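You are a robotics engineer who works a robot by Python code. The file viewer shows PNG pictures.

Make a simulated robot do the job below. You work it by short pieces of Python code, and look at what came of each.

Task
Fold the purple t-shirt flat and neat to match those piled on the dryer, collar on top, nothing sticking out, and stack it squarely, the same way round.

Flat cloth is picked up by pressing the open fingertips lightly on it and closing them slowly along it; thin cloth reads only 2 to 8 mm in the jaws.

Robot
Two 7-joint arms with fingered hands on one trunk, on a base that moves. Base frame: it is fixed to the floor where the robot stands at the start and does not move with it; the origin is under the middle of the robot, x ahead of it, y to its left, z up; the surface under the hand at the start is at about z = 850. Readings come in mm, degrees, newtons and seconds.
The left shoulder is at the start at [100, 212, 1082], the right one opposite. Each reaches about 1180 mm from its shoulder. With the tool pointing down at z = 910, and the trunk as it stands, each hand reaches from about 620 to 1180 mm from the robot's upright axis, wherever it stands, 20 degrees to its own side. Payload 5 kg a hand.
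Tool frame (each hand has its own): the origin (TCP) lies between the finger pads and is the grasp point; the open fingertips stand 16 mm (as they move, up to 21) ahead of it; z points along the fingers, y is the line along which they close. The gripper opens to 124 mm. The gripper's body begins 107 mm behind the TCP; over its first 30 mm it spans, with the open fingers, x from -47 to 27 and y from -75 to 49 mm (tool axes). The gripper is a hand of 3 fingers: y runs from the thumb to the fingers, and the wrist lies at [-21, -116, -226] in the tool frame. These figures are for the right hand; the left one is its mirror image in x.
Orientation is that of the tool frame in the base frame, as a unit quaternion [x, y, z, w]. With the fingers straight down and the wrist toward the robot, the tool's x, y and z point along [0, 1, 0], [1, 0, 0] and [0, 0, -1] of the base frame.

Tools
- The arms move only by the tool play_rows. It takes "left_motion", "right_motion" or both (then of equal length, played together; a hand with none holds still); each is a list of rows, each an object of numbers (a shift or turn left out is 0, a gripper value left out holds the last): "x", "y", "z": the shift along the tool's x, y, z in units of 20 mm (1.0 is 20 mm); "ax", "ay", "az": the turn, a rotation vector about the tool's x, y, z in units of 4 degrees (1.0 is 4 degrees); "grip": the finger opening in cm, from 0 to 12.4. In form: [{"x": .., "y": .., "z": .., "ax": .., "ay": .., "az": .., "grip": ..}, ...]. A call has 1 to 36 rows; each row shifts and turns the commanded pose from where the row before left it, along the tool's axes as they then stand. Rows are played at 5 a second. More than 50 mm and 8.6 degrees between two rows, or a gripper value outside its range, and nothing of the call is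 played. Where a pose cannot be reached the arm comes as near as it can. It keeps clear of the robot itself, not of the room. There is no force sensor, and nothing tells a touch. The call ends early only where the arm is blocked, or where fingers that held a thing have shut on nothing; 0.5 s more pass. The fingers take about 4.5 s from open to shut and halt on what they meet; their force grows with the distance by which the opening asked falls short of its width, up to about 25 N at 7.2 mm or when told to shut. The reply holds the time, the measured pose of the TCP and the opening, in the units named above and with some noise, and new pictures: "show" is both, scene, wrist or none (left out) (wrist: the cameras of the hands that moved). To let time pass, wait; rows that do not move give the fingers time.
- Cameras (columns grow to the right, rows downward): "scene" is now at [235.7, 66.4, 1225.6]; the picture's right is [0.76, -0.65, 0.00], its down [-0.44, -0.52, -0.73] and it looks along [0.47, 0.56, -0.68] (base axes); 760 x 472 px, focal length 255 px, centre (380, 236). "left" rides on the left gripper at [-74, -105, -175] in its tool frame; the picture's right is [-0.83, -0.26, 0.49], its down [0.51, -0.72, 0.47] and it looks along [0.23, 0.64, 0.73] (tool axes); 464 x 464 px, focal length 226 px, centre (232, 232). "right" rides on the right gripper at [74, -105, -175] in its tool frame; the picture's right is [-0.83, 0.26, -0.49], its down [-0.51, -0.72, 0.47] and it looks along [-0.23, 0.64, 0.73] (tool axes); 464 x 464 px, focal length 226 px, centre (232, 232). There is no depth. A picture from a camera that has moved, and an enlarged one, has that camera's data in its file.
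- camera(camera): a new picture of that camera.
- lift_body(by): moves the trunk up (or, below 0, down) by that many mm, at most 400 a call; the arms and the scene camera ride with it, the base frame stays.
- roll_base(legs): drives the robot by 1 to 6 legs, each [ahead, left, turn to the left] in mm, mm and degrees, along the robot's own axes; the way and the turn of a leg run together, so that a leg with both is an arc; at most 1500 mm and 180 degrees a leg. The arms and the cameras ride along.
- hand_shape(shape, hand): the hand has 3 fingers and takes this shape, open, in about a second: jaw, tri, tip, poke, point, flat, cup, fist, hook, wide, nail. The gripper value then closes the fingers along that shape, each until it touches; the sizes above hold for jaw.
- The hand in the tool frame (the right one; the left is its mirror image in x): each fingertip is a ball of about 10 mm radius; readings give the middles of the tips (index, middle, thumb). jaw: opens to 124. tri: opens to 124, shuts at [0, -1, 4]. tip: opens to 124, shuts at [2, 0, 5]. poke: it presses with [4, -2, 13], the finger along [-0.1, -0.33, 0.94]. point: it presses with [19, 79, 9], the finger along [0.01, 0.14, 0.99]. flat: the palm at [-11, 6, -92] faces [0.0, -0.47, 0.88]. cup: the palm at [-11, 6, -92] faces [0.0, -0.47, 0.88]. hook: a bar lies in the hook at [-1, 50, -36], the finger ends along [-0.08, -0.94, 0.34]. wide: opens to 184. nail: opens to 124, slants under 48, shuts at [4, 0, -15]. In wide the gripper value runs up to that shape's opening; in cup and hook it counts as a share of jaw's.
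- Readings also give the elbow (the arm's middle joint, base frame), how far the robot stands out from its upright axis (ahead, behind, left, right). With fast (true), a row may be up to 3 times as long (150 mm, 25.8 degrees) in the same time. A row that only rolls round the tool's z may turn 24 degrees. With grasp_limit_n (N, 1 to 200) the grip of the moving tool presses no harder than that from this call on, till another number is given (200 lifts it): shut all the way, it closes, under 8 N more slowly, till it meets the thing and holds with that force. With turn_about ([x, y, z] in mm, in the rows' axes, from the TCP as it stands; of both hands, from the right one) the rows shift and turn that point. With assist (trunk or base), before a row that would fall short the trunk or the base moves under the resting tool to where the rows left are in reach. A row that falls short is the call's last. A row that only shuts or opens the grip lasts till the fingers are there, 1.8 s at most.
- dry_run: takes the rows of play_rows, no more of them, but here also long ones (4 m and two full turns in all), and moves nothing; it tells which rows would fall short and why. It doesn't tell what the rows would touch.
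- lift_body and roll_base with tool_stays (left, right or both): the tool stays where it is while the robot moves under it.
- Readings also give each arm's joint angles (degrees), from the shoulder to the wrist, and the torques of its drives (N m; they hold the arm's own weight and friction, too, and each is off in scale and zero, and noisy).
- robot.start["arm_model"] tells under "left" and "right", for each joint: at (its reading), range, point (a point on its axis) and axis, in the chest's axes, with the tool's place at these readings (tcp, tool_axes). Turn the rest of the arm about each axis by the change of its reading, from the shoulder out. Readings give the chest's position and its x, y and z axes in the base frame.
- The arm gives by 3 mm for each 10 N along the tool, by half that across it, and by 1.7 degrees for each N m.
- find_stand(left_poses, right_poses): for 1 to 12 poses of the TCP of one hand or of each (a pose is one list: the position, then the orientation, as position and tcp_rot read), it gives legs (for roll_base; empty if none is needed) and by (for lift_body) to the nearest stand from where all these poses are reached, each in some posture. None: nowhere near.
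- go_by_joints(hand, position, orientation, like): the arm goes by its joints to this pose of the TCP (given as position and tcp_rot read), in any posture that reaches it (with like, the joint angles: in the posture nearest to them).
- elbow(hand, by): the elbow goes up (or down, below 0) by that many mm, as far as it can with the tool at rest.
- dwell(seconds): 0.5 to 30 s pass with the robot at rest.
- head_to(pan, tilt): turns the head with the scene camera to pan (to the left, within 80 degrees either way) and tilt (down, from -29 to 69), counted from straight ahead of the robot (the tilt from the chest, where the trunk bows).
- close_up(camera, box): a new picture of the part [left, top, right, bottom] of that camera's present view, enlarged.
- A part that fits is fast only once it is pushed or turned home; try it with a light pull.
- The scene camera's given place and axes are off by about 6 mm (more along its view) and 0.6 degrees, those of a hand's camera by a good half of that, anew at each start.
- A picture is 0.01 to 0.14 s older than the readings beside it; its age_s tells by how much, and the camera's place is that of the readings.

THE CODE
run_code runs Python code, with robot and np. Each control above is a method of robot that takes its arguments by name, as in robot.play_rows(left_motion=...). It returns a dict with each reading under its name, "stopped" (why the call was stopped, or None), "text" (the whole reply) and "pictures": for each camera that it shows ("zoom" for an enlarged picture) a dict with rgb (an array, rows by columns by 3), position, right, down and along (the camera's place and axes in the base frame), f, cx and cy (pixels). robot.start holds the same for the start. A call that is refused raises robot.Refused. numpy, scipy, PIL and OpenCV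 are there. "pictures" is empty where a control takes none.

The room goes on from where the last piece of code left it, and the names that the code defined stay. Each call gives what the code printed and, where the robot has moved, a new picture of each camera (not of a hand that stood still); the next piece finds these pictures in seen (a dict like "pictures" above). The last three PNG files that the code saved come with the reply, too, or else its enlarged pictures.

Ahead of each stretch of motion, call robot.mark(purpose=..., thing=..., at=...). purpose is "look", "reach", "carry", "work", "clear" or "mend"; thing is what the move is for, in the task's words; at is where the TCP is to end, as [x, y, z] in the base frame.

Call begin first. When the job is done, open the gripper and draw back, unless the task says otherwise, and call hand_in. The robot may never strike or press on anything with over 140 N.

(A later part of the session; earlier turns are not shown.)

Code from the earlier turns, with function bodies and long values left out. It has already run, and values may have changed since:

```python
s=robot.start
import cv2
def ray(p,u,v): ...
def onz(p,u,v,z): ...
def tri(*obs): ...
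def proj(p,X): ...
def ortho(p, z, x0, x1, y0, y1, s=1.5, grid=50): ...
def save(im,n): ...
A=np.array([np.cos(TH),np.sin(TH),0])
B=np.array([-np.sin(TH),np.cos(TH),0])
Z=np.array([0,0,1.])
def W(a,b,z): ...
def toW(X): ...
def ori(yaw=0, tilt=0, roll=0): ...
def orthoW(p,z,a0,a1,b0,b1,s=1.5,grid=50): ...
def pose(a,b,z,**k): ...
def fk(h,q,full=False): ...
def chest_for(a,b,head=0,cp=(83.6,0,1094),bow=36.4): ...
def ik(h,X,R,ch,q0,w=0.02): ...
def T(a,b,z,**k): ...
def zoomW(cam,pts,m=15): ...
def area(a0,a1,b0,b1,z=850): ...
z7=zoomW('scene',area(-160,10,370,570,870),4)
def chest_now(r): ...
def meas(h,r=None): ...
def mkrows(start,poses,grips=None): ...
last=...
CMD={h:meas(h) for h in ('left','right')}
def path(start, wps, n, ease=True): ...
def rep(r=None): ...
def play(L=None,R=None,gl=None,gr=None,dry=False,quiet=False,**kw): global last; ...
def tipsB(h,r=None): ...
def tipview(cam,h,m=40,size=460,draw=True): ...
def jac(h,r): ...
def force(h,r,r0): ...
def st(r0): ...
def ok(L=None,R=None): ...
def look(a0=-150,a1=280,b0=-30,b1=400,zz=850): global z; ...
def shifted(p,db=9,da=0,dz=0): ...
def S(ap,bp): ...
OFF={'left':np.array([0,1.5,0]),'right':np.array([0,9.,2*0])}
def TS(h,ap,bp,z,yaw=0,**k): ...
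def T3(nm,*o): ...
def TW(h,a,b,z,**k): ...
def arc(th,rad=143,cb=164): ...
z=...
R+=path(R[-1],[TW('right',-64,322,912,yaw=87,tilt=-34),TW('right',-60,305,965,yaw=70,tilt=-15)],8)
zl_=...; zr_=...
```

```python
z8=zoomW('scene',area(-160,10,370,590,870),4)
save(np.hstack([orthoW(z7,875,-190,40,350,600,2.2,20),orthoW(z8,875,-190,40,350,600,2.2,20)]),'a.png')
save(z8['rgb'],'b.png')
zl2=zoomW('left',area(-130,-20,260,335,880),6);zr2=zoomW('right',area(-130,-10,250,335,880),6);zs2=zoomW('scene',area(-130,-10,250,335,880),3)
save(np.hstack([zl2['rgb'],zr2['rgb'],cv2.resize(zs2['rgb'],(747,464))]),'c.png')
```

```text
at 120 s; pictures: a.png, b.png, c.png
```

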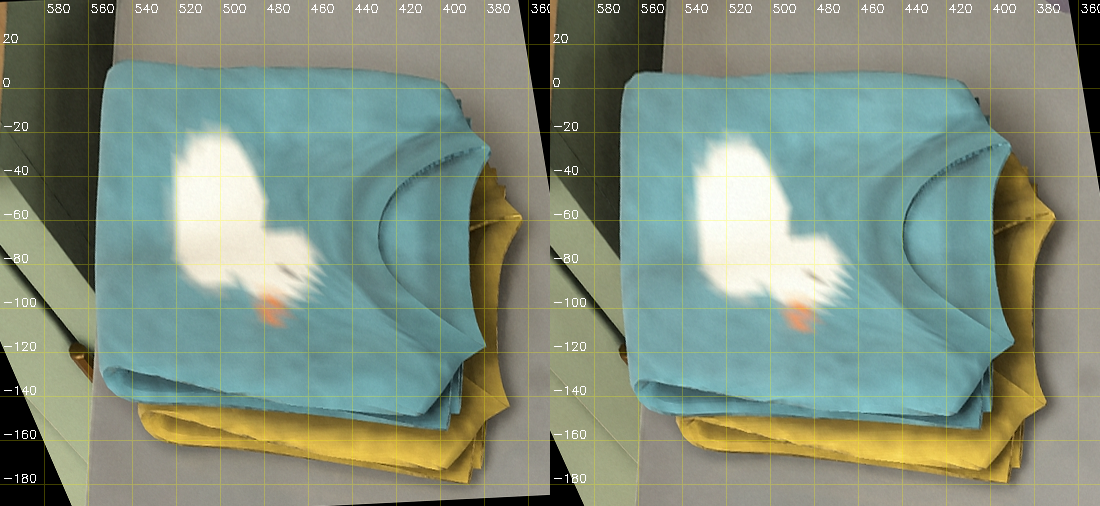

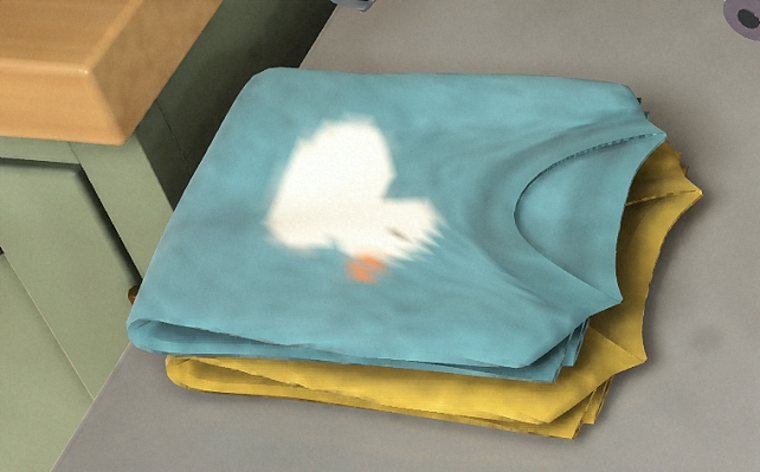

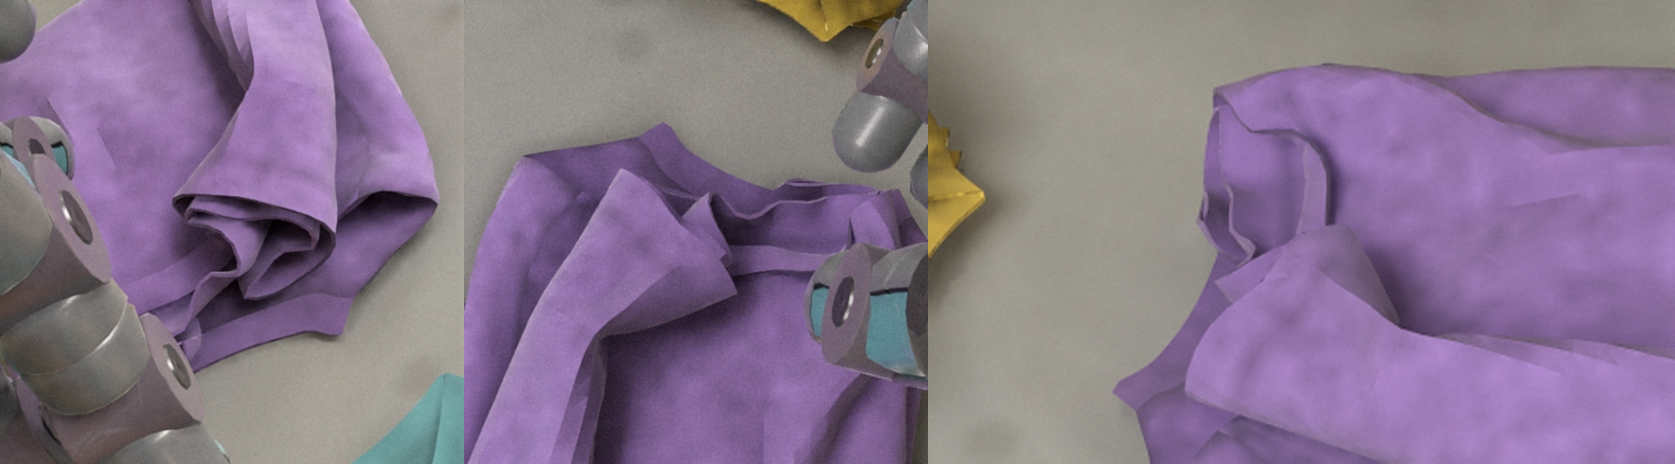

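```python
def sh(p,h): return shifted(p,db=OFF[h][1],da=OFF[h][0],dz=-2.5 if h=='right' else 0)
k=760/747.
zl2s=sh(zl2,'left');zr2s=sh(zr2,'right')
def sp(u,v): return (zs2,(u-928)*k,v*k)
T3('collar near',(zl2s,343,335),(zr2s,665-464,124),sp(1114,392))
T3('shoulder near',(zl2s,437,203),(zr2s,524-464,156))
T3('C1',(zl2s,335,232),(zr2s,622-464,170),sp(1187,388))
T3('C2',(zl2s,174,200),(zr2s,737-464,292))
T3('C2s',(zl2s,174,200),(zr2s,737-464,292),sp(1340,226))
T3('kink',(zl2s,247,92),(zr2s,600-464,335),sp(1398,326))
T3('flap corner',(zl2s,247,298),(zr2s,712-464,194))
T3('far corner',(zr2s,898-464,190),sp(1215,90))
zl_s=sh(zl_,'left');zr_s=sh(zr_,'right')
T3('fold near',(zl_s,267,87),(zr_s,572-464,386),(z,624,362))
```

```text
collar near [-94.1 337.2 852.5] [1.5, 1.1, 2.0]
shoulder near [-135.7  319.3  861.7] [0.2, 0.2]
C1 [-107.9  317.3  869.6] [1.6, 1.0, 1.9]
C2 [-70.3 284.7 885.6] [0.1, 0.1]
C2s [-71.1 285.5 884.6] [1.5, 1.2, 2.6]
kink [-107.4  270.   890.6] [2.8, 1.3, 1.7]
flap corner [-75.6 315.  864.8] [1.2, 1.2]
far corner [-11.4 324.5 867.7] [0.1, 0.1]
fold near [-145.6  162.4  864.7] [2.8, 1.5, 2.0]
at 120 s; pictures: none, as the robot has not moved
```

```python
def span(h,F,Tm,b,yaw=-3,roll=0):
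    # F, Tm: (a, told z) of finger and thumb ball centres
    d=np.array(F,float)-np.array(Tm,float);tl=np.degrees(np.arctan2(d[1],d[0]));m=(np.array(F)+np.array(Tm))/2
    R=ori(yaw=yaw,tilt=tl,roll=roll);X=TW(h,m[0],b,m[1])[0]-R.apply([0,0,4.5])
    return (X,R),float(np.linalg.norm(d)-20)
robot.mark(purpose='mend',thing='purple t-shirt, stroke the curled hem corner out flat',at=[float(v) for v in TW('right',-83,290,872)[0]])
p0,g0=span('right',(-32,895),(-103,917),290);p1,g1=span('right',(-32,865),(-103,887),290)
R=path(CMD['right'],[TW('right',-62,292,945,yaw=25,tilt=-15),p0],13)
if ok(None,R+path(p0,[p1],5)):
    play(None,R,None,g0);r0=last
    play(None,path(p0,[p1],6),quiet=True);st(r0)
    look(-170,40,120,380,860)
    zl_=zoomW('left',area(-150,20,200,350,870),10);zr_=zoomW('right',area(-150,20,200,350,870),15)
    save(np.hstack([zl_['rgb'],zr_['rgb']]),'c.png')
```

```text
t 122.6 stopped None
left W [-75.4 488.  997.9] err [ 1.6  1.  -2.1] roterr [-0.1 -0.1  0.3] gap 34.5 tips [[-7.6, 26.8, 5.7], [15.1, 27.7, 5.5], [-0.1, -29.4, 4.0]] 
   q [94.0, 56.6, -52.0, 94.7, 108.1, -86.0, -54.9] tq [31.96, 11.25, 17.09, 2.62, 1.11, 0.76, 0.16]
right W [-62.8 281.7 909.9] err [-0.6 -0.7 -0.4] roterr [ 0.1 -0.   0.1] gap 48.8 tips [[8.9, 35.6, 4.3], [-15.6, 36.7, 5.2], [0.1, -36.8, 4.2]] 
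   q [95.9, 18.2, -65.9, 98.1, 49.6, -102.1, 69.6] tq [48.53, -4.39, 16.39, 10.5, 0.1, 0.87, 0.0]
left z 998.1 err [ 1.3  0.9 -1.9] F [-0.1  0.1 -0.6] gap 34.5 tz [5.7, 5.5, 4.0] | right z 881.6 err [ 0.3 -0.3  1.3] F [1.5 0.2 3.2] gap 51.8 tz [4.3, 4.7, 3.1]
at 124 s; pictures: scene, right, a.png, b.png, c.png
```

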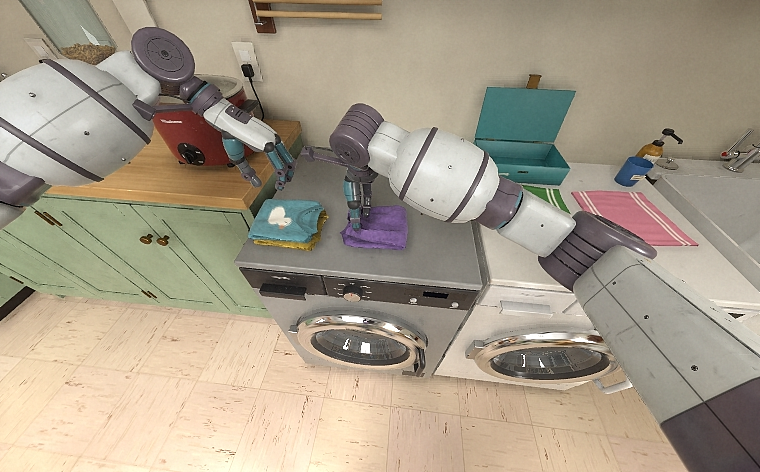

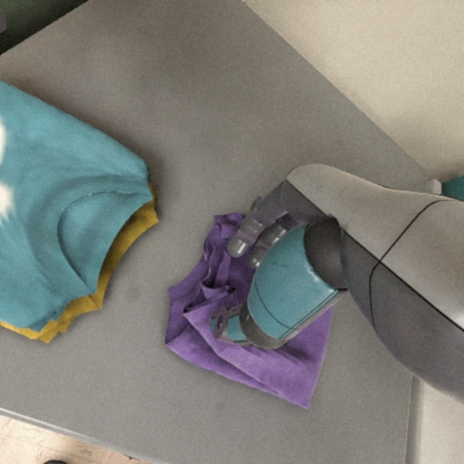

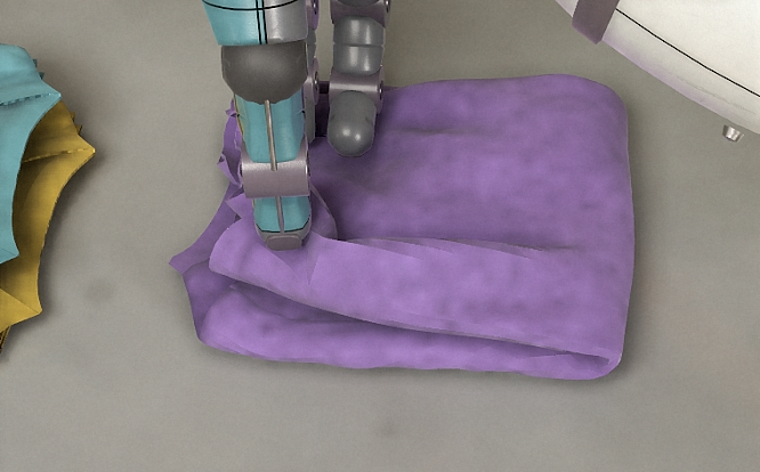

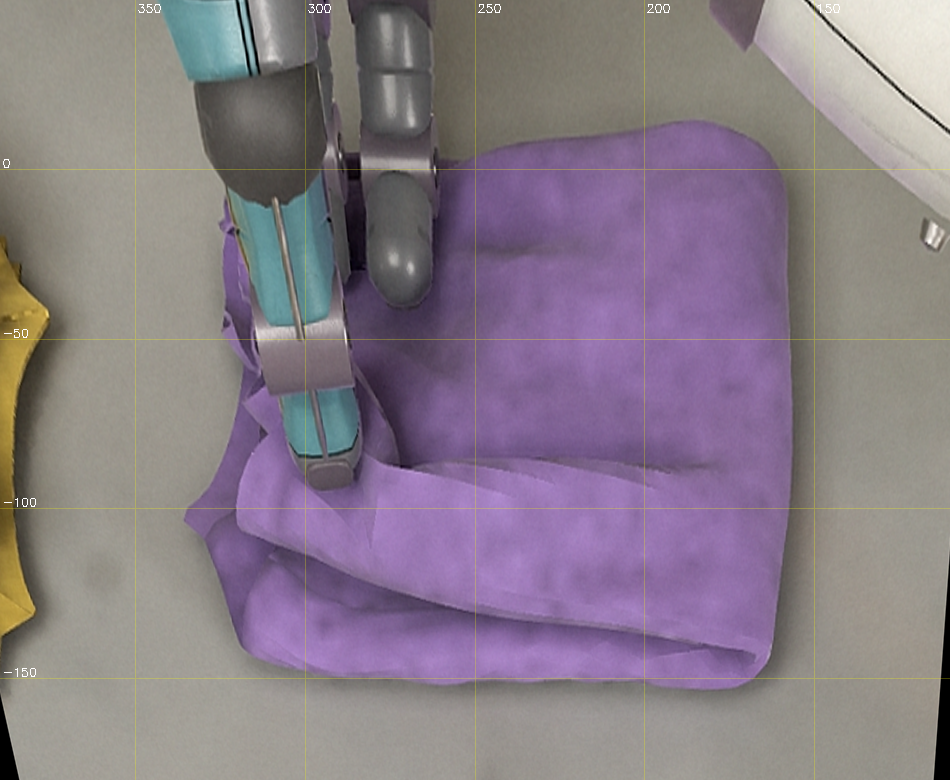

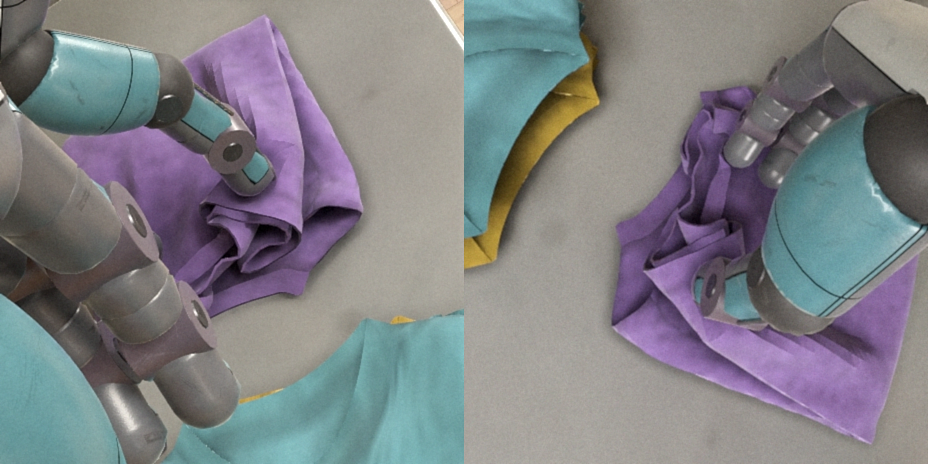

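```python
seq=[(-106,882),(-110,879),(-115,877),(-120,875.5),(-125,874),(-130,873),(-135,872)]
PP=[span('right',(-32,865),t,290) for t in seq]
play(None,[p for p,g in PP],None,[g for p,g in PP],quiet=True);st(r0)
def look2():
    global zl_,zr_
    look(-170,40,120,380,860)
    zl_=zoomW('left',area(-150,20,200,350,870),10);zr_=zoomW('right',area(-150,20,200,350,870),15)
    save(np.hstack([zl_['rgb'],zr_['rgb']]),'c.png')
look2()
```

```text
left z 998.4 err [ 0.9  1.2 -1.6] F [-0.2  0.  -0.6] gap 34.5 tz [5.7, 5.5, 4.0] | right z 875.0 err [-0.4 -0.1  2. ] F [-2.2 -0.3  8.4] gap 85.0 tz [4.6, 3.9, 4.1]
at 127 s; pictures: scene, right, a.png, b.png, c.png
```

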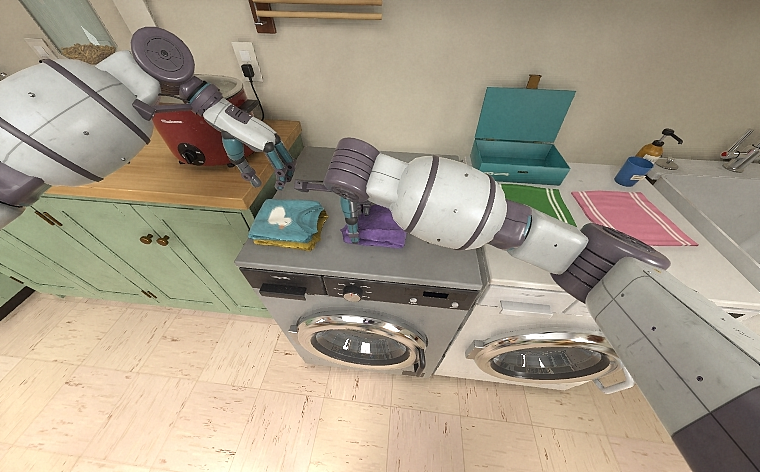

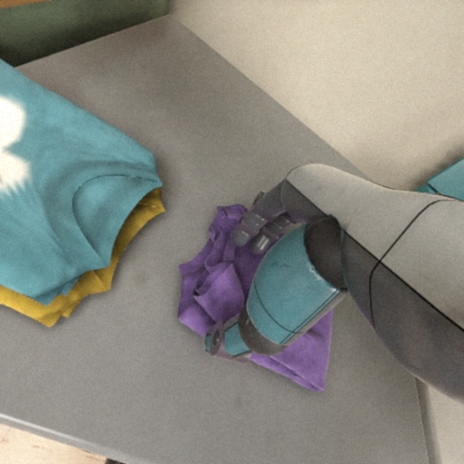

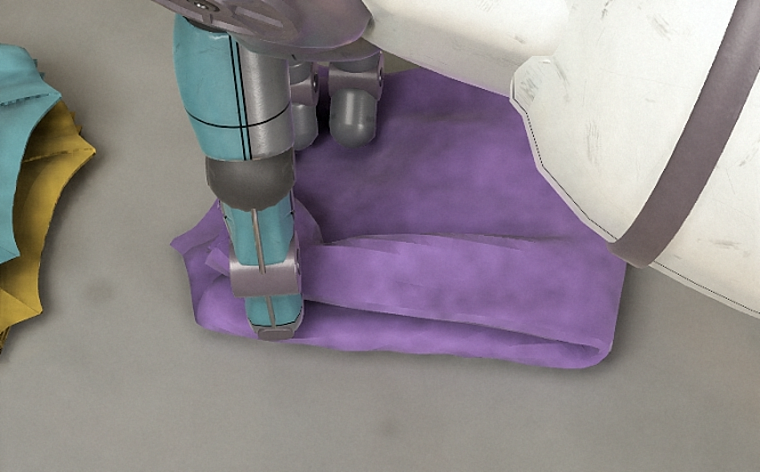

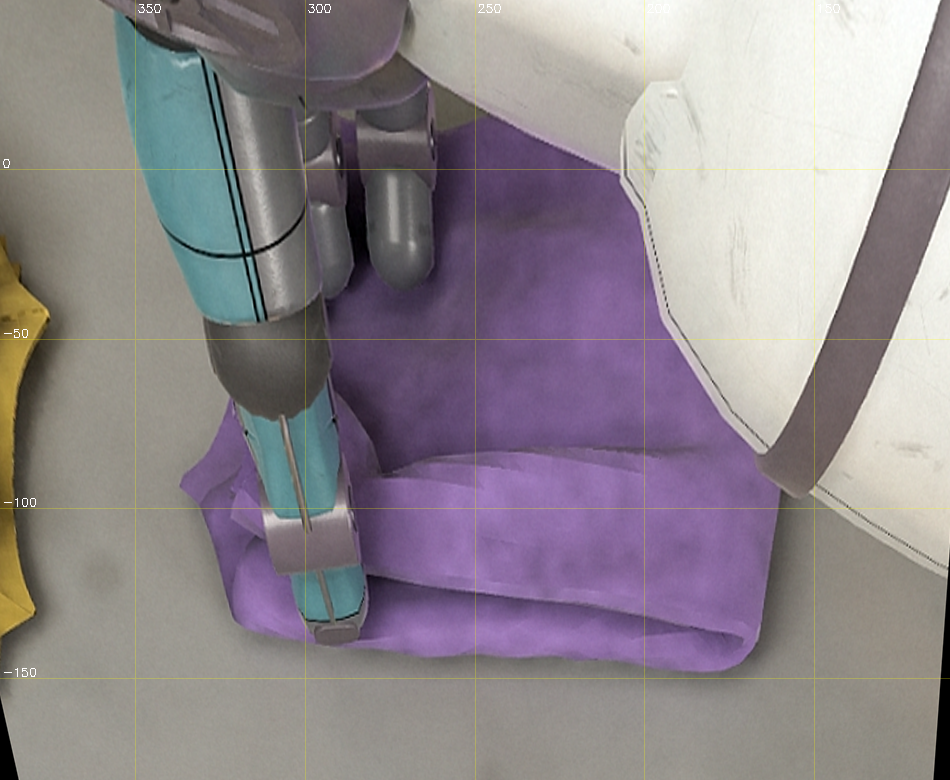

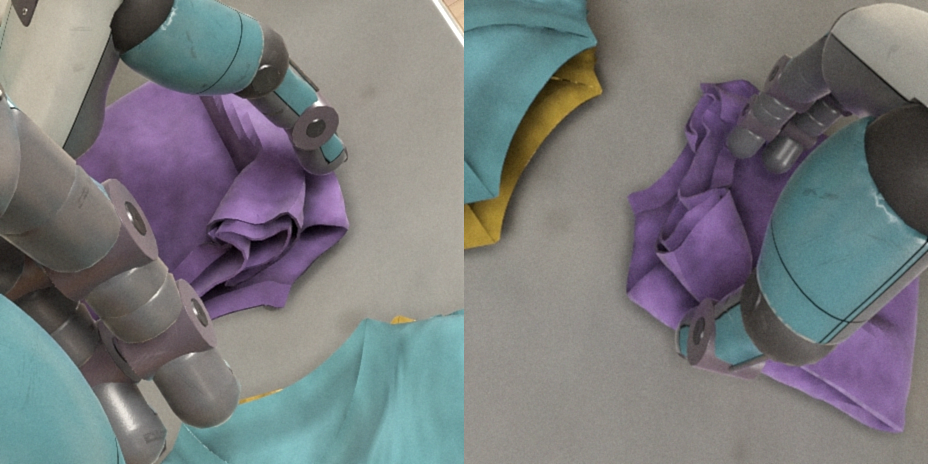

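```python
robot.mark(purpose='mend',thing='purple t-shirt, pinch the curled hem corner and pin the far side',at=[float(v) for v in TW('right',-110,298,875)[0]])
pR=TW('right',-112,298,912,yaw=0,tilt=10)
R=path(CMD['right'],[TW('right',-84,290,905,yaw=-3,tilt=-2),pR],18)
L=[CMD['left']]*4+path(CMD['left'],[TW('left',-15,380,975,yaw=-90,roll=-5),TW('left',-22,275,915,yaw=-90,roll=-8)],14)
print(toW(L[-1][0]+L[-1][1].apply([0,0,-100])))
if ok(L,R):
    play(L,R,25,[None]*4+[24]*14);r0=last
    look2()
```

```text
[  -5.0826899   272.         1014.02680687]
t 131.0 stopped None
left W [-19.1 272.1 913.5] err [-0.1  0.1 -1.5] roterr [0.1 0.1 0.4] gap 26.5 tips [[-7.9, 22.2, 3.7], [15.2, 21.7, 3.9], [0.0, -24.2, 3.4]] 
   q [95.7, 33.3, -60.5, 82.1, 99.9, -82.0, -45.1] tq [40.23, 4.81, 16.69, 5.51, 1.18, 0.78, 0.14]
right W [-107.8  290.2  912.2] err [ 0.2 -0.3  0.2] roterr [ 0.2 -0.1  0.2] gap 23.0 tips [[8.2, 22.4, 4.9], [-15.2, 21.7, 4.6], [-0.4, -23.3, 4.3]] 
   q [94.5, 22.8, -76.4, 118.7, 23.2, -99.8, 80.6] tq [40.21, -3.91, 17.12, 9.44, -0.56, 0.47, 0.27]
at 131 s; pictures: scene, right, left, a.png, b.png, c.png
```

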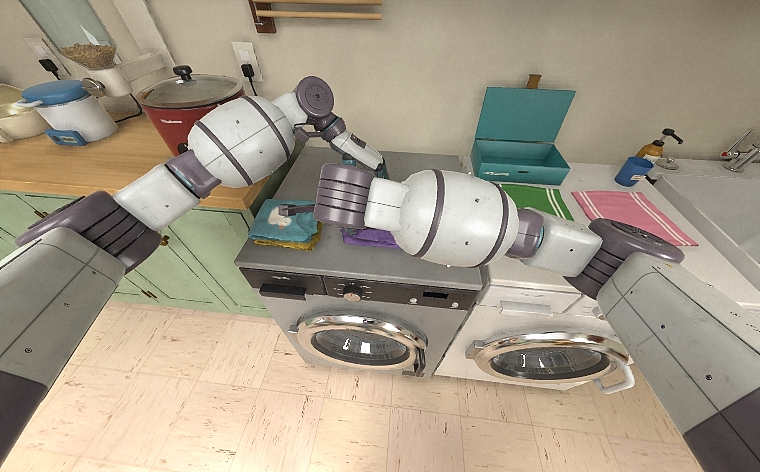

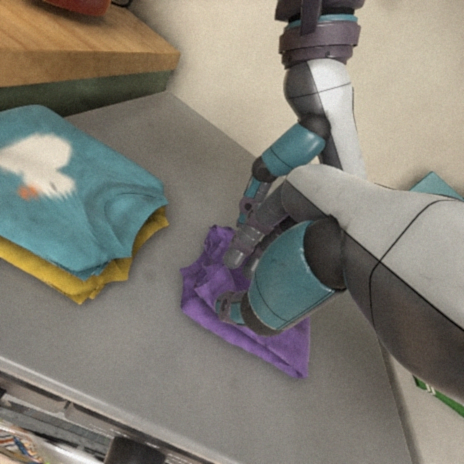

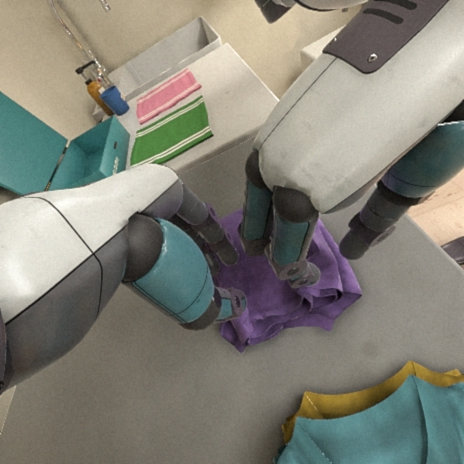

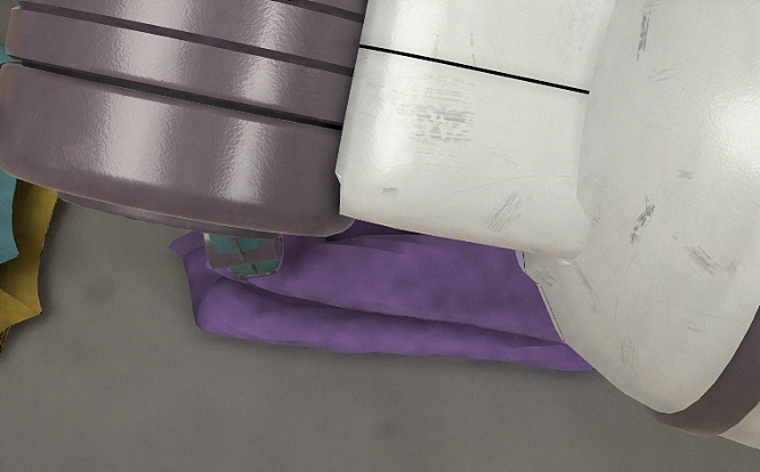

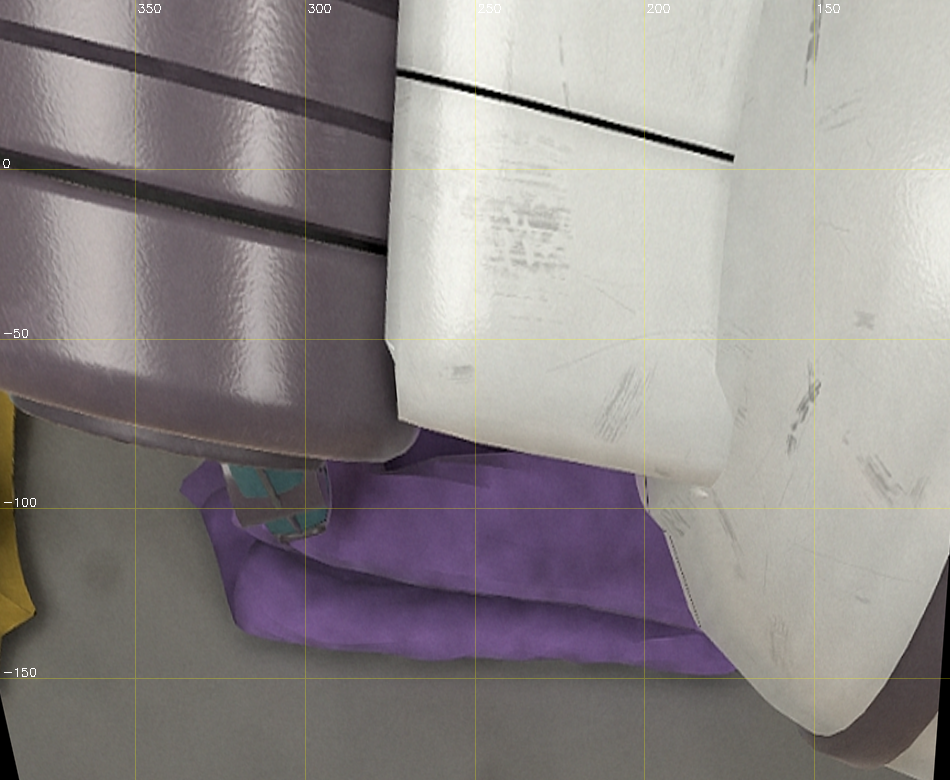

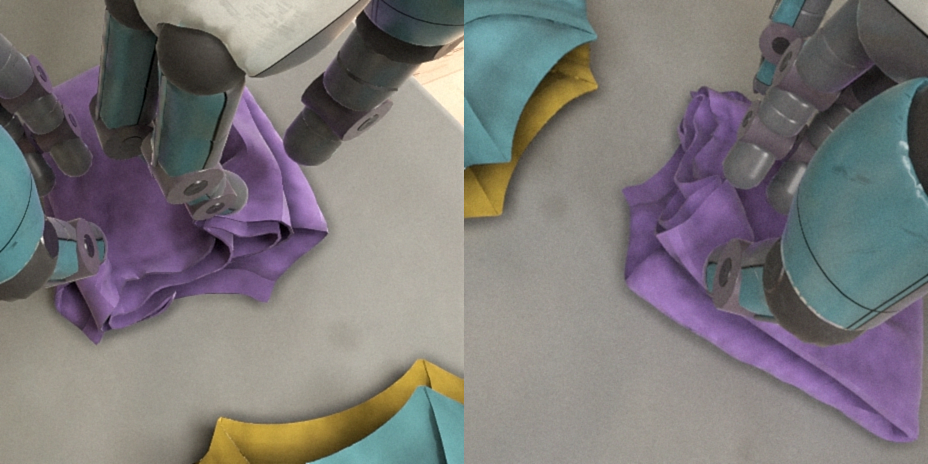

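```python
a_=sh(zl_,'left');b_=sh(zr_,'right')
T3('C1',(a_,291,226),(b_,193,236))
T3('C2',(a_,203,228),(b_,258,180))
T3('shoulder near',(a_,328,232),(b_,161,279))
T3('collar near',(a_,268,302),(b_,160,188))
T3('collar far',(a_,96,344),(b_,239,87))
tp=tipsB('right')
for t in tp: print(toW(t).round(1),proj(a_,t+A*OFF['right'][0]+B*OFF['right'][1]-2.5*Z).round(0))
zl3=zoomW('left',area(-140,-50,260,330,880),8);save(zl3['rgb'],'a.png')
```

```text
C1 [-111.4  315.7  866.9] [4.3, 4.3]
C2 [-72.9 299.6 876.5] [1.3, 1.3]
shoulder near [-128.1  319.6  851. ] [3.3, 3.3]
collar near [-85.2 337.3 850.4] [2.5, 2.5]
collar far [  2.8 323.3 858.5] [0.8, 0.8]
[-84.9 298.3 911.2] [234. 204.]
[-85.7 275.  911.4] [210. 160.]
[-130.1  289.9  904. ] [321. 151.]
at 131 s; pictures: a.png
```

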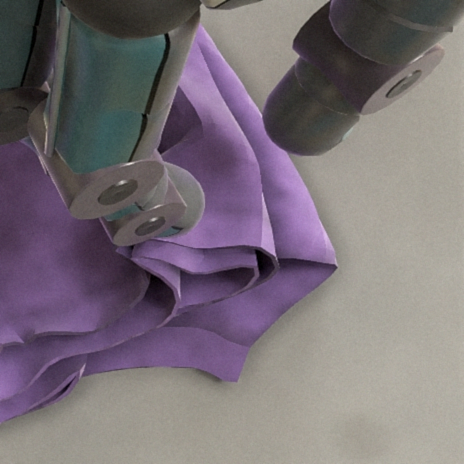

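```python
L=path(CMD['left'],[TW('left',-18,275,866,yaw=-90,roll=-8)],8)
R=path(CMD['right'],[TW('right',-117,297,876,yaw=4,tilt=0)],8)
if ok(L,R):
    play(L,R,None,18,quiet=True);st(r0)
    zl3=zoomW('left',area(-150,-40,260,335,870),8);zr3=zoomW('right',area(-150,-40,260,335,870),15);zs3=zoomW('scene',area(-150,-40,240,335,870),5)
    save(np.hstack([zl3['rgb'],zr3['rgb']]),'a.png');save(zs3['rgb'],'b.png')
```

```text
left z 870.6 err [-0.1 -0.7  4.6] F [-1.7 -1.4  9.8] gap 24.5 tz [5.4, 4.1, 3.4] | right z 876.5 err [-0.5 -1.   0.5] F [-0.4  0.9  0.6] gap 16.0 tz [5.1, 5.5, 3.3]
at 133 s; pictures: scene, right, left, a.png, b.png
```

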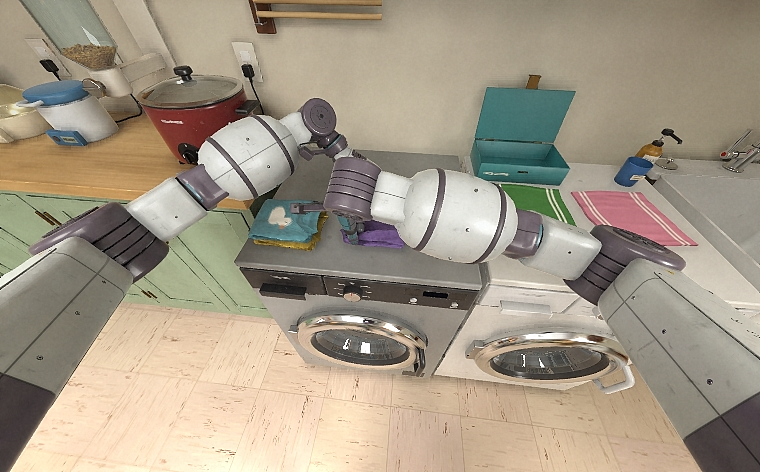

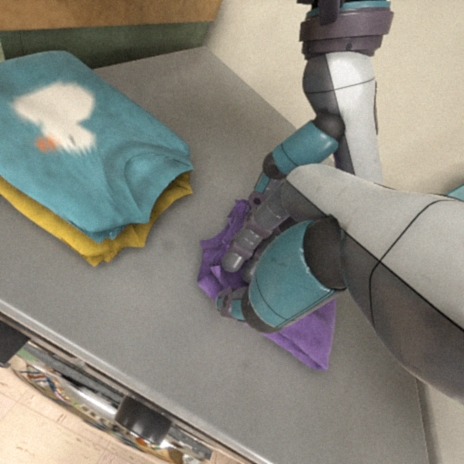

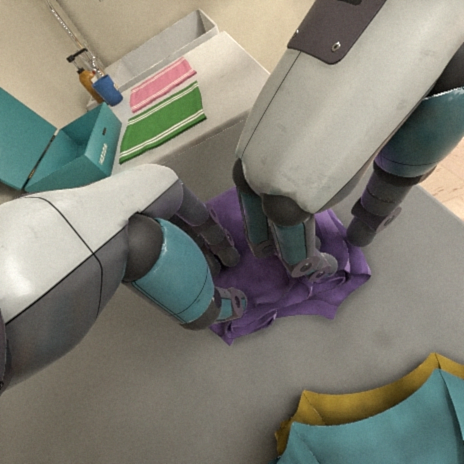

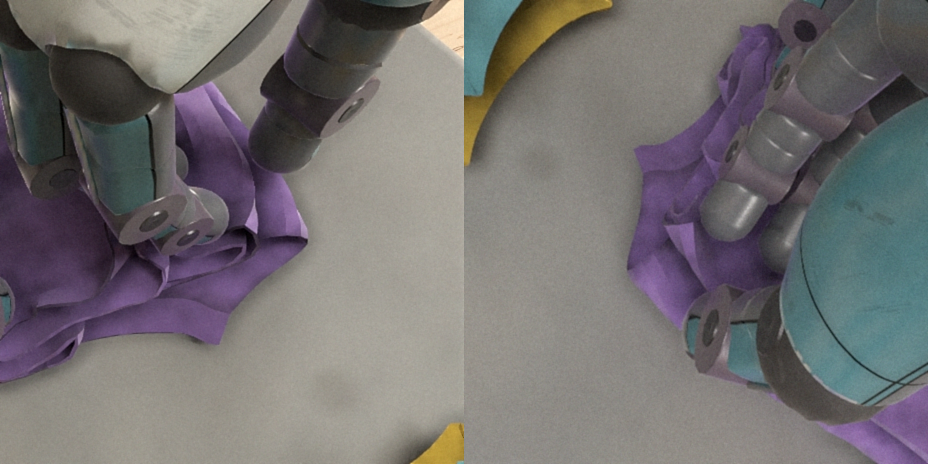

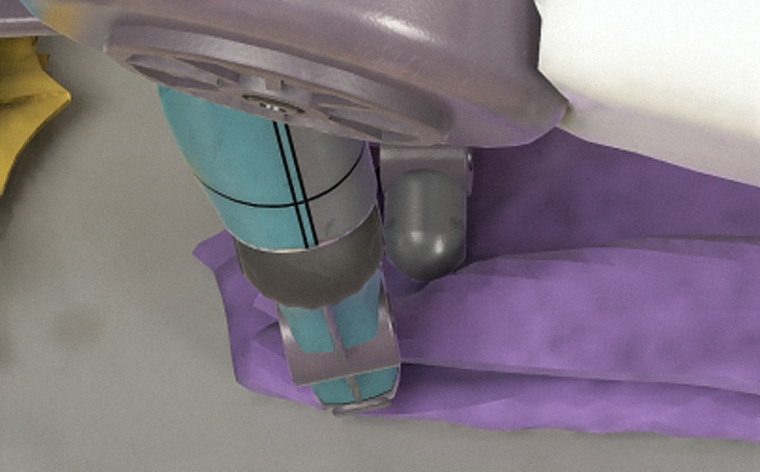

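```python
p=TW('right',-113,297,873.5,yaw=4,tilt=0)
play(None,[p]*5,None,[14,8,0,0,0],quiet=True);st(r0)
zl3=zoomW('left',area(-150,-40,260,335,870),8);zr3=zoomW('right',area(-150,-40,260,335,870),15);zs3=zoomW('scene',area(-150,-40,240,335,870),5)
save(np.hstack([zl3['rgb'],zr3['rgb']]),'a.png');save(zs3['rgb'],'b.png')
```

```text
left z 870.6 err [-0.2 -0.1  4.6] F [-1.5 -0.7  9.4] gap 25.5 tz [5.5, 4.6, 3.4] | right z 874.1 err [-0.  -0.6  0.6] F [ 0.7  0.3 -2.2] gap 7.0 tz [3.3, 3.1, -0.9]
at 136 s; pictures: scene, right, a.png, b.png
```

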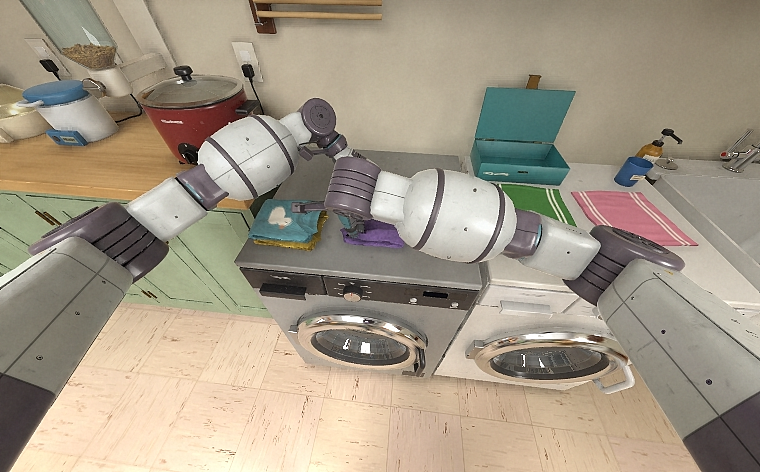

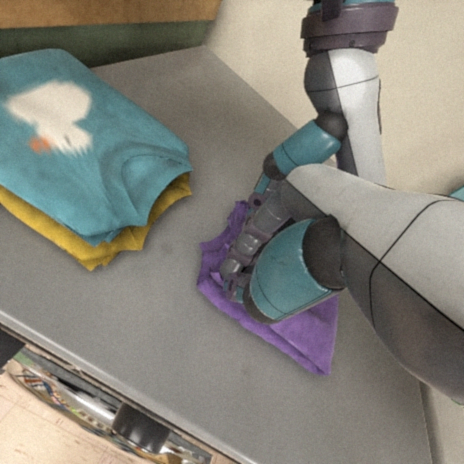

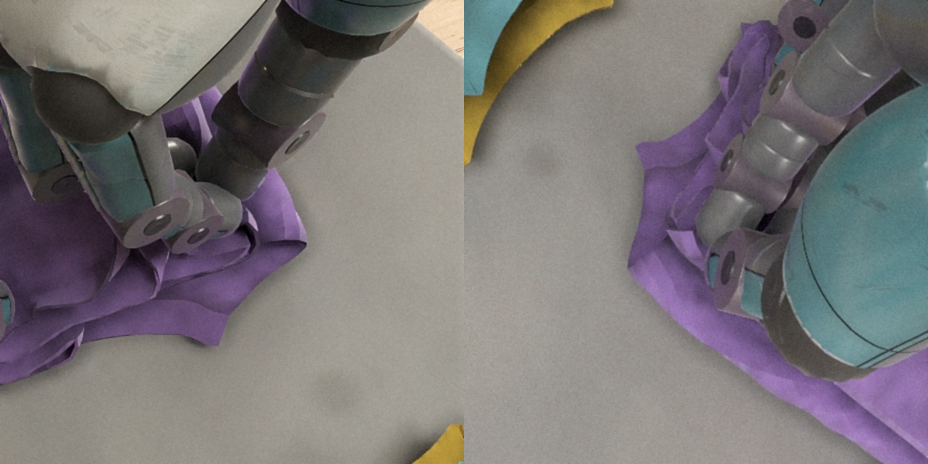

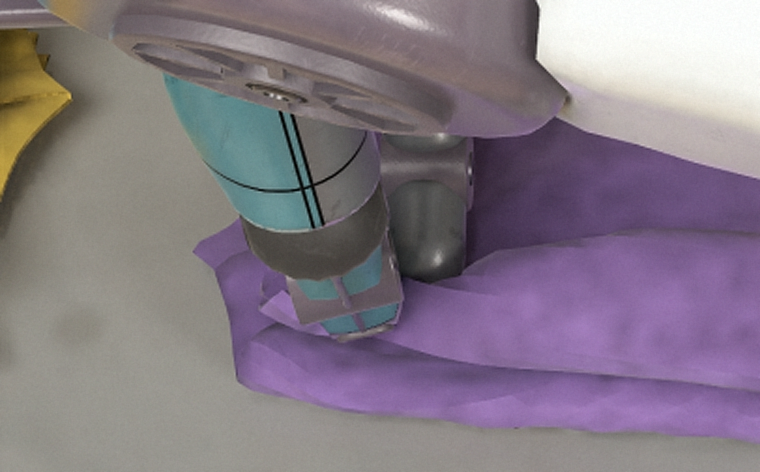

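```python
R=path(CMD['right'],[TW('right',-120,298,884,yaw=4,tilt=5),TW('right',-140,299,885,yaw=2,tilt=15)],8)
if ok(None,R):
    play(None,R,quiet=True);st(r0)
    zl3=zoomW('left',area(-160,-10,240,335,870),8);zr3=zoomW('right',area(-160,-10,240,335,870),15);zs3=zoomW('scene',area(-160,-40,160,335,870),5)
    save(np.hstack([zl3['rgb'],zr3['rgb']]),'a.png');save(zs3['rgb'],'b.png')
```

```text
left z 870.7 err [ 0.1 -0.3  4.7] F [-1.  -0.1  9.7] gap 25.5 tz [5.5, 4.6, 3.4] | right z 885.0 err [ 0.4 -0.6  0. ] F [ 2.3 -0.2 -3.2] gap 7.0 tz [3.3, 3.1, -0.9]
at 138 s; pictures: scene, right, a.png, b.png
```

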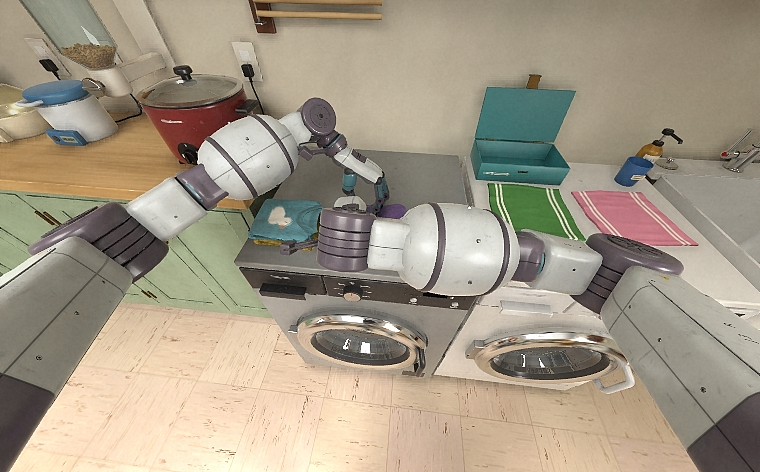

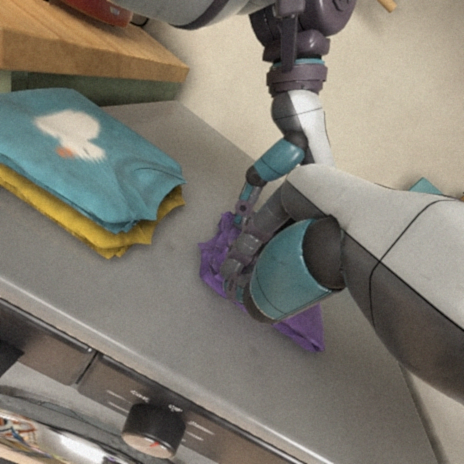

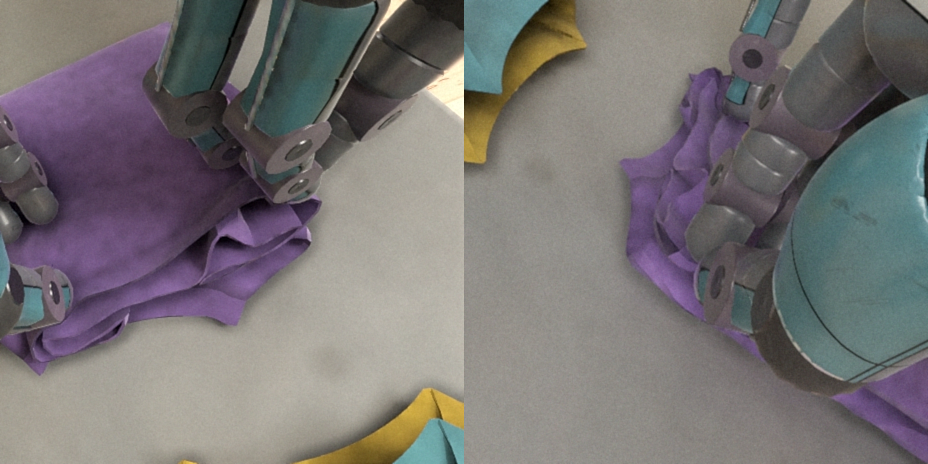

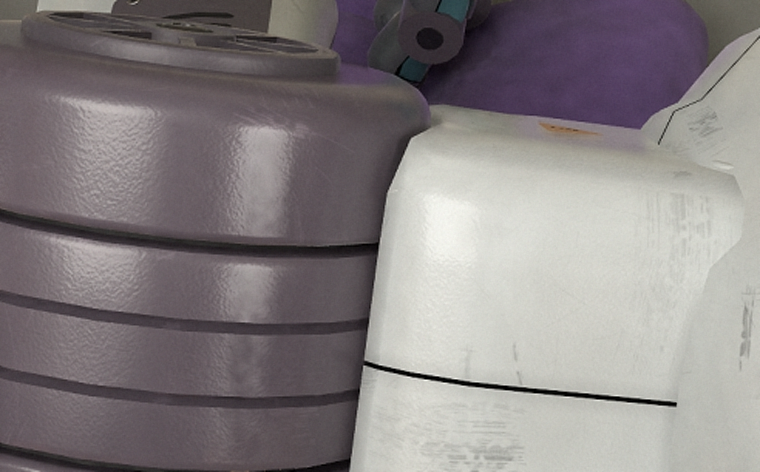

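```python
p=TW('right',-130,299,873,yaw=2,tilt=8)
play(None,path(CMD['right'],[p],4),quiet=True)
robot.mark(purpose='clear',thing='purple t-shirt',at=[float(v) for v in TW('right',-120,-30,990)[0]])
R=[p]*2+path(p,[TW('right',-134,297,905,yaw=2,tilt=8),TW('right',-140,200,970,yaw=5,tilt=4),TW('right',-120,-40,1000,yaw=15)],16)
L=[CMD['left']]*7+path(CMD['left'],[TW('left',-18,275,900,yaw=-90,roll=-6),TW('left',-45,230,945,yaw=-92)],11)
if ok(L,R):
    play(L,R,None,[12,20]+[22]*16)
    look(-170,40,120,380,860)
    zl_=zoomW('left',area(-150,20,150,350,870),10);zr_=zoomW('right',area(-150,20,150,350,870),15)
    save(np.hstack([zl_['rgb'],zr_['rgb']]),'c.png')
```

```text
t 144.9 stopped None
left W [-42.1 227.9 944. ] err [-0.1  0.9 -1. ] roterr [-0.4 -0.2  0.1] gap 25.2 tips [[-7.7, 22.0, 4.3], [15.9, 22.7, 4.8], [-0.5, -24.0, 3.2]] 
   q [96.7, 33.9, -60.8, 91.8, 95.4, -77.1, -40.7] tq [39.28, 4.0, 16.99, 4.31, 0.89, 0.82, 0.19]
right W [-115.5  -47.6 1000.6] err [ 0.5 -0.1  0.6] roterr [-0.1  0.1  0. ] gap 21.5 tips [[8.9, 19.4, 5.6], [-16.2, 21.3, 4.9], [-0.2, -20.9, 2.6]] 
   q [93.1, 65.5, -56.2, 124.8, 62.6, -75.1, 40.7] tq [34.09, 7.24, 17.75, 5.07, 0.33, 1.14, 0.34]
at 145 s; pictures: scene, right, left, a.png, b.png, c.png
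```

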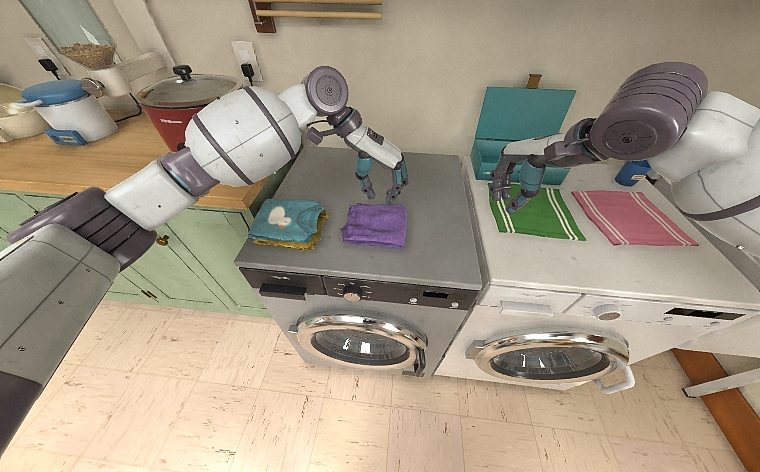

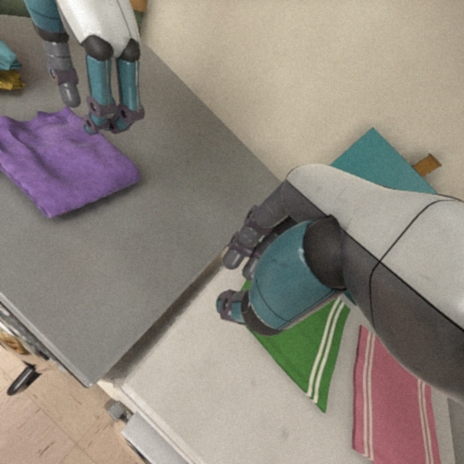

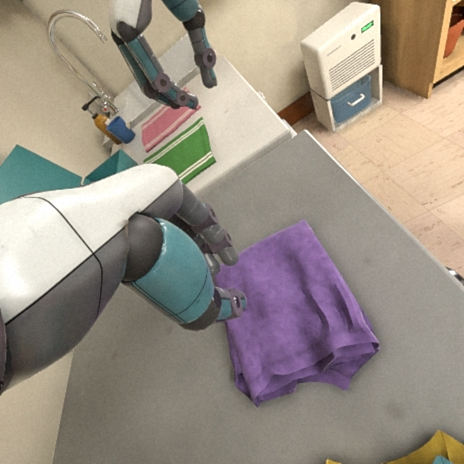

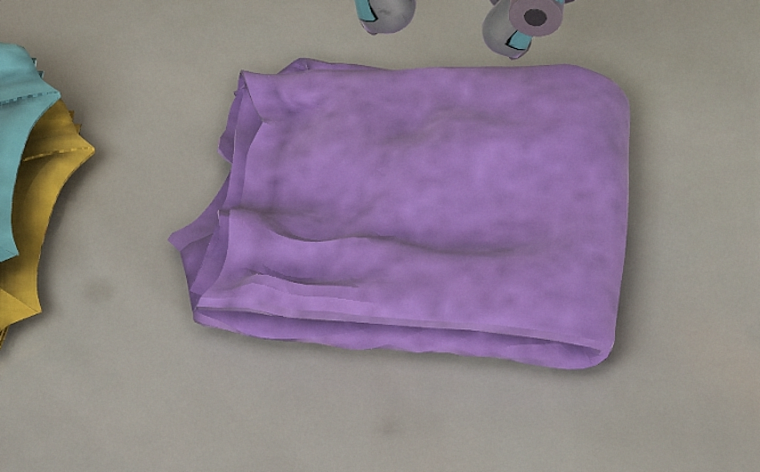

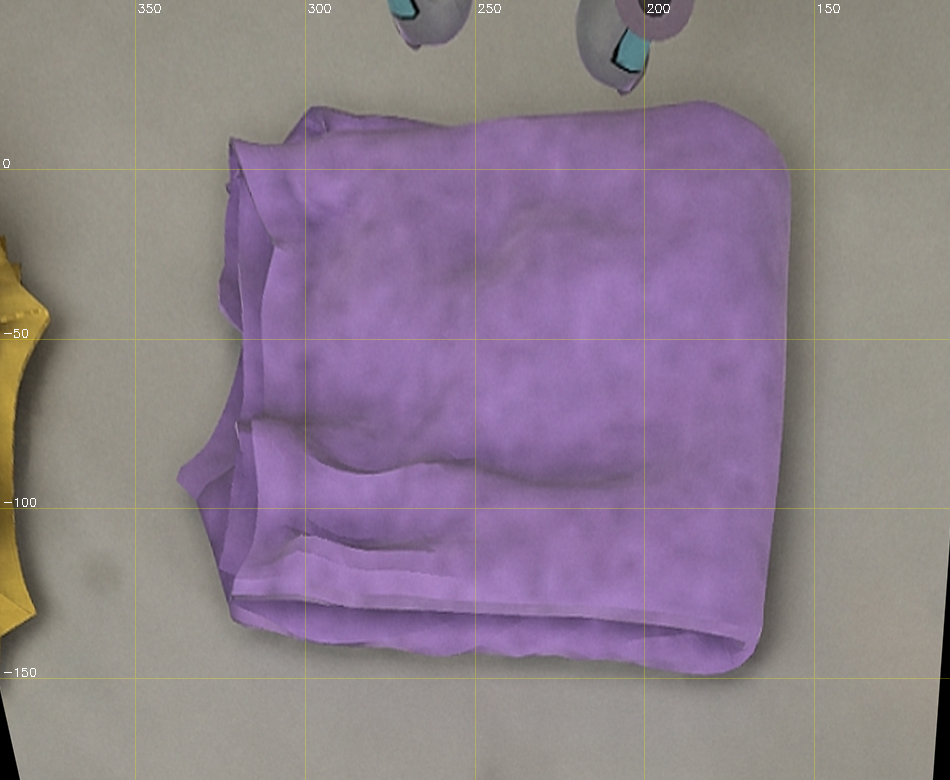

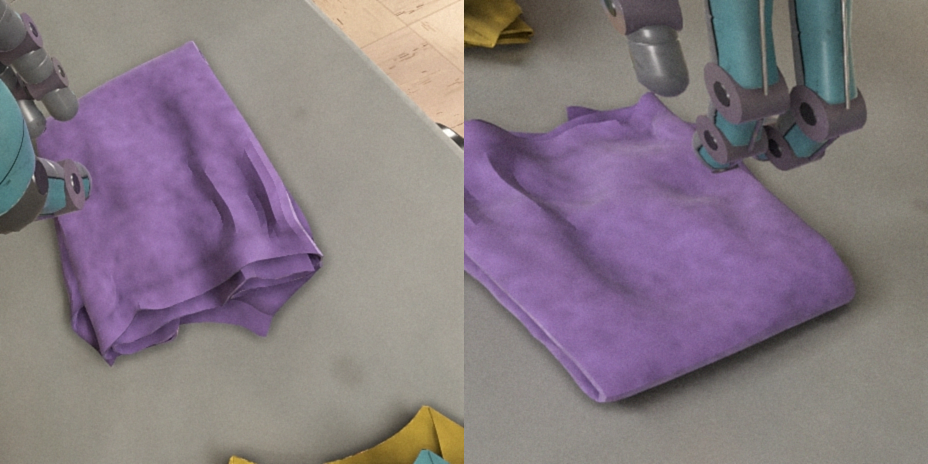

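```python
sc=robot.camera(camera='scene')['pictures']['scene']
for nm,u,v,zz in [('counter corner',247,198,900),('counter back',301,122,900),('counter front left',100,190,900),('cooker foot R',231,167,900),('cooker foot L',181,166,900)]:
    print(nm,toW(onz(sc,u,v,zz)).round(0))
s0=s['pictures']['scene']
T3('cooker knob',(s0,220,110),(sc,190,153))
T3('cooker handle',(s0,287,74),(sc,256,104))
T3('counter corner',(s0,238,155),(sc,247,198))
T3('cooker logo',(s0,209,77),(sc,172,122))
T3('dryer FL',(s0,201,208),(sc,235,262))
def pair(bb,zz,tl,tr,af=-20,an=-116,yaw=0,rollR=7):
    return TW('left',af,bb,zz,yaw=-90+yaw,tilt=tl),TW('right',an,bb,zz+2.5,yaw=90+yaw,tilt=-tr,roll=rollR)
Lk,Rk=pair(555,902,32,30)
print('right lean',toW(Rk[0]+Rk[1].apply([0,0,-100]))-toW(Rk[0]))
ch=chest_now(last)
for h,p,q in (('left',Lk,last['left_joint angles']),('right',Rk,[104,10,-76,80,73,-98,-20])):
    q,e,pts=ik(h,p[0],p[1],ch,np.array(q,float));print(h,q.round(0),round(e,1),[toW(x).round(0) for x in pts[3:]])
```

```text
counter corner [-22. 601. 900.]
counter back [455. 575. 900.]
counter front left [  -8. 1035.  900.]
cooker foot R [125. 713. 900.]
cooker foot L [123. 874. 900.]
cooker knob [ 69.6 771.2 976.5] [2.0, 2.0]
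cooker handle [ 214.   607.7 1058.9] [1.2, 1.2]
counter corner [-50.9 580.9 922.1] [1.7, 1.7]
cooker logo [  77.5  775.1 1061.2] [0.4, 0.4]
dryer FL [-199.5  581.2  844.2] [0.7, 0.7]
right lean [12.18693434 49.62730758 85.95701817]
left [ 77.  49. -35.  66. 126. -90. -83.] 0.0 [array([-438.,  759., 1003.]), array([-294.,  783.,  999.]), array([   4.,  770., 1032.]), array([   4.,  718., 1012.])]
right [106. -17. -75.  52.  76. -92. -19.] 0.0 [array([-268.,  167., 1114.]), array([-181.,  284., 1118.]), array([ -63.,  558., 1154.]), array([ -69.,  565., 1100.])]
at 145 s; pictures: none, as the robot has not moved
```

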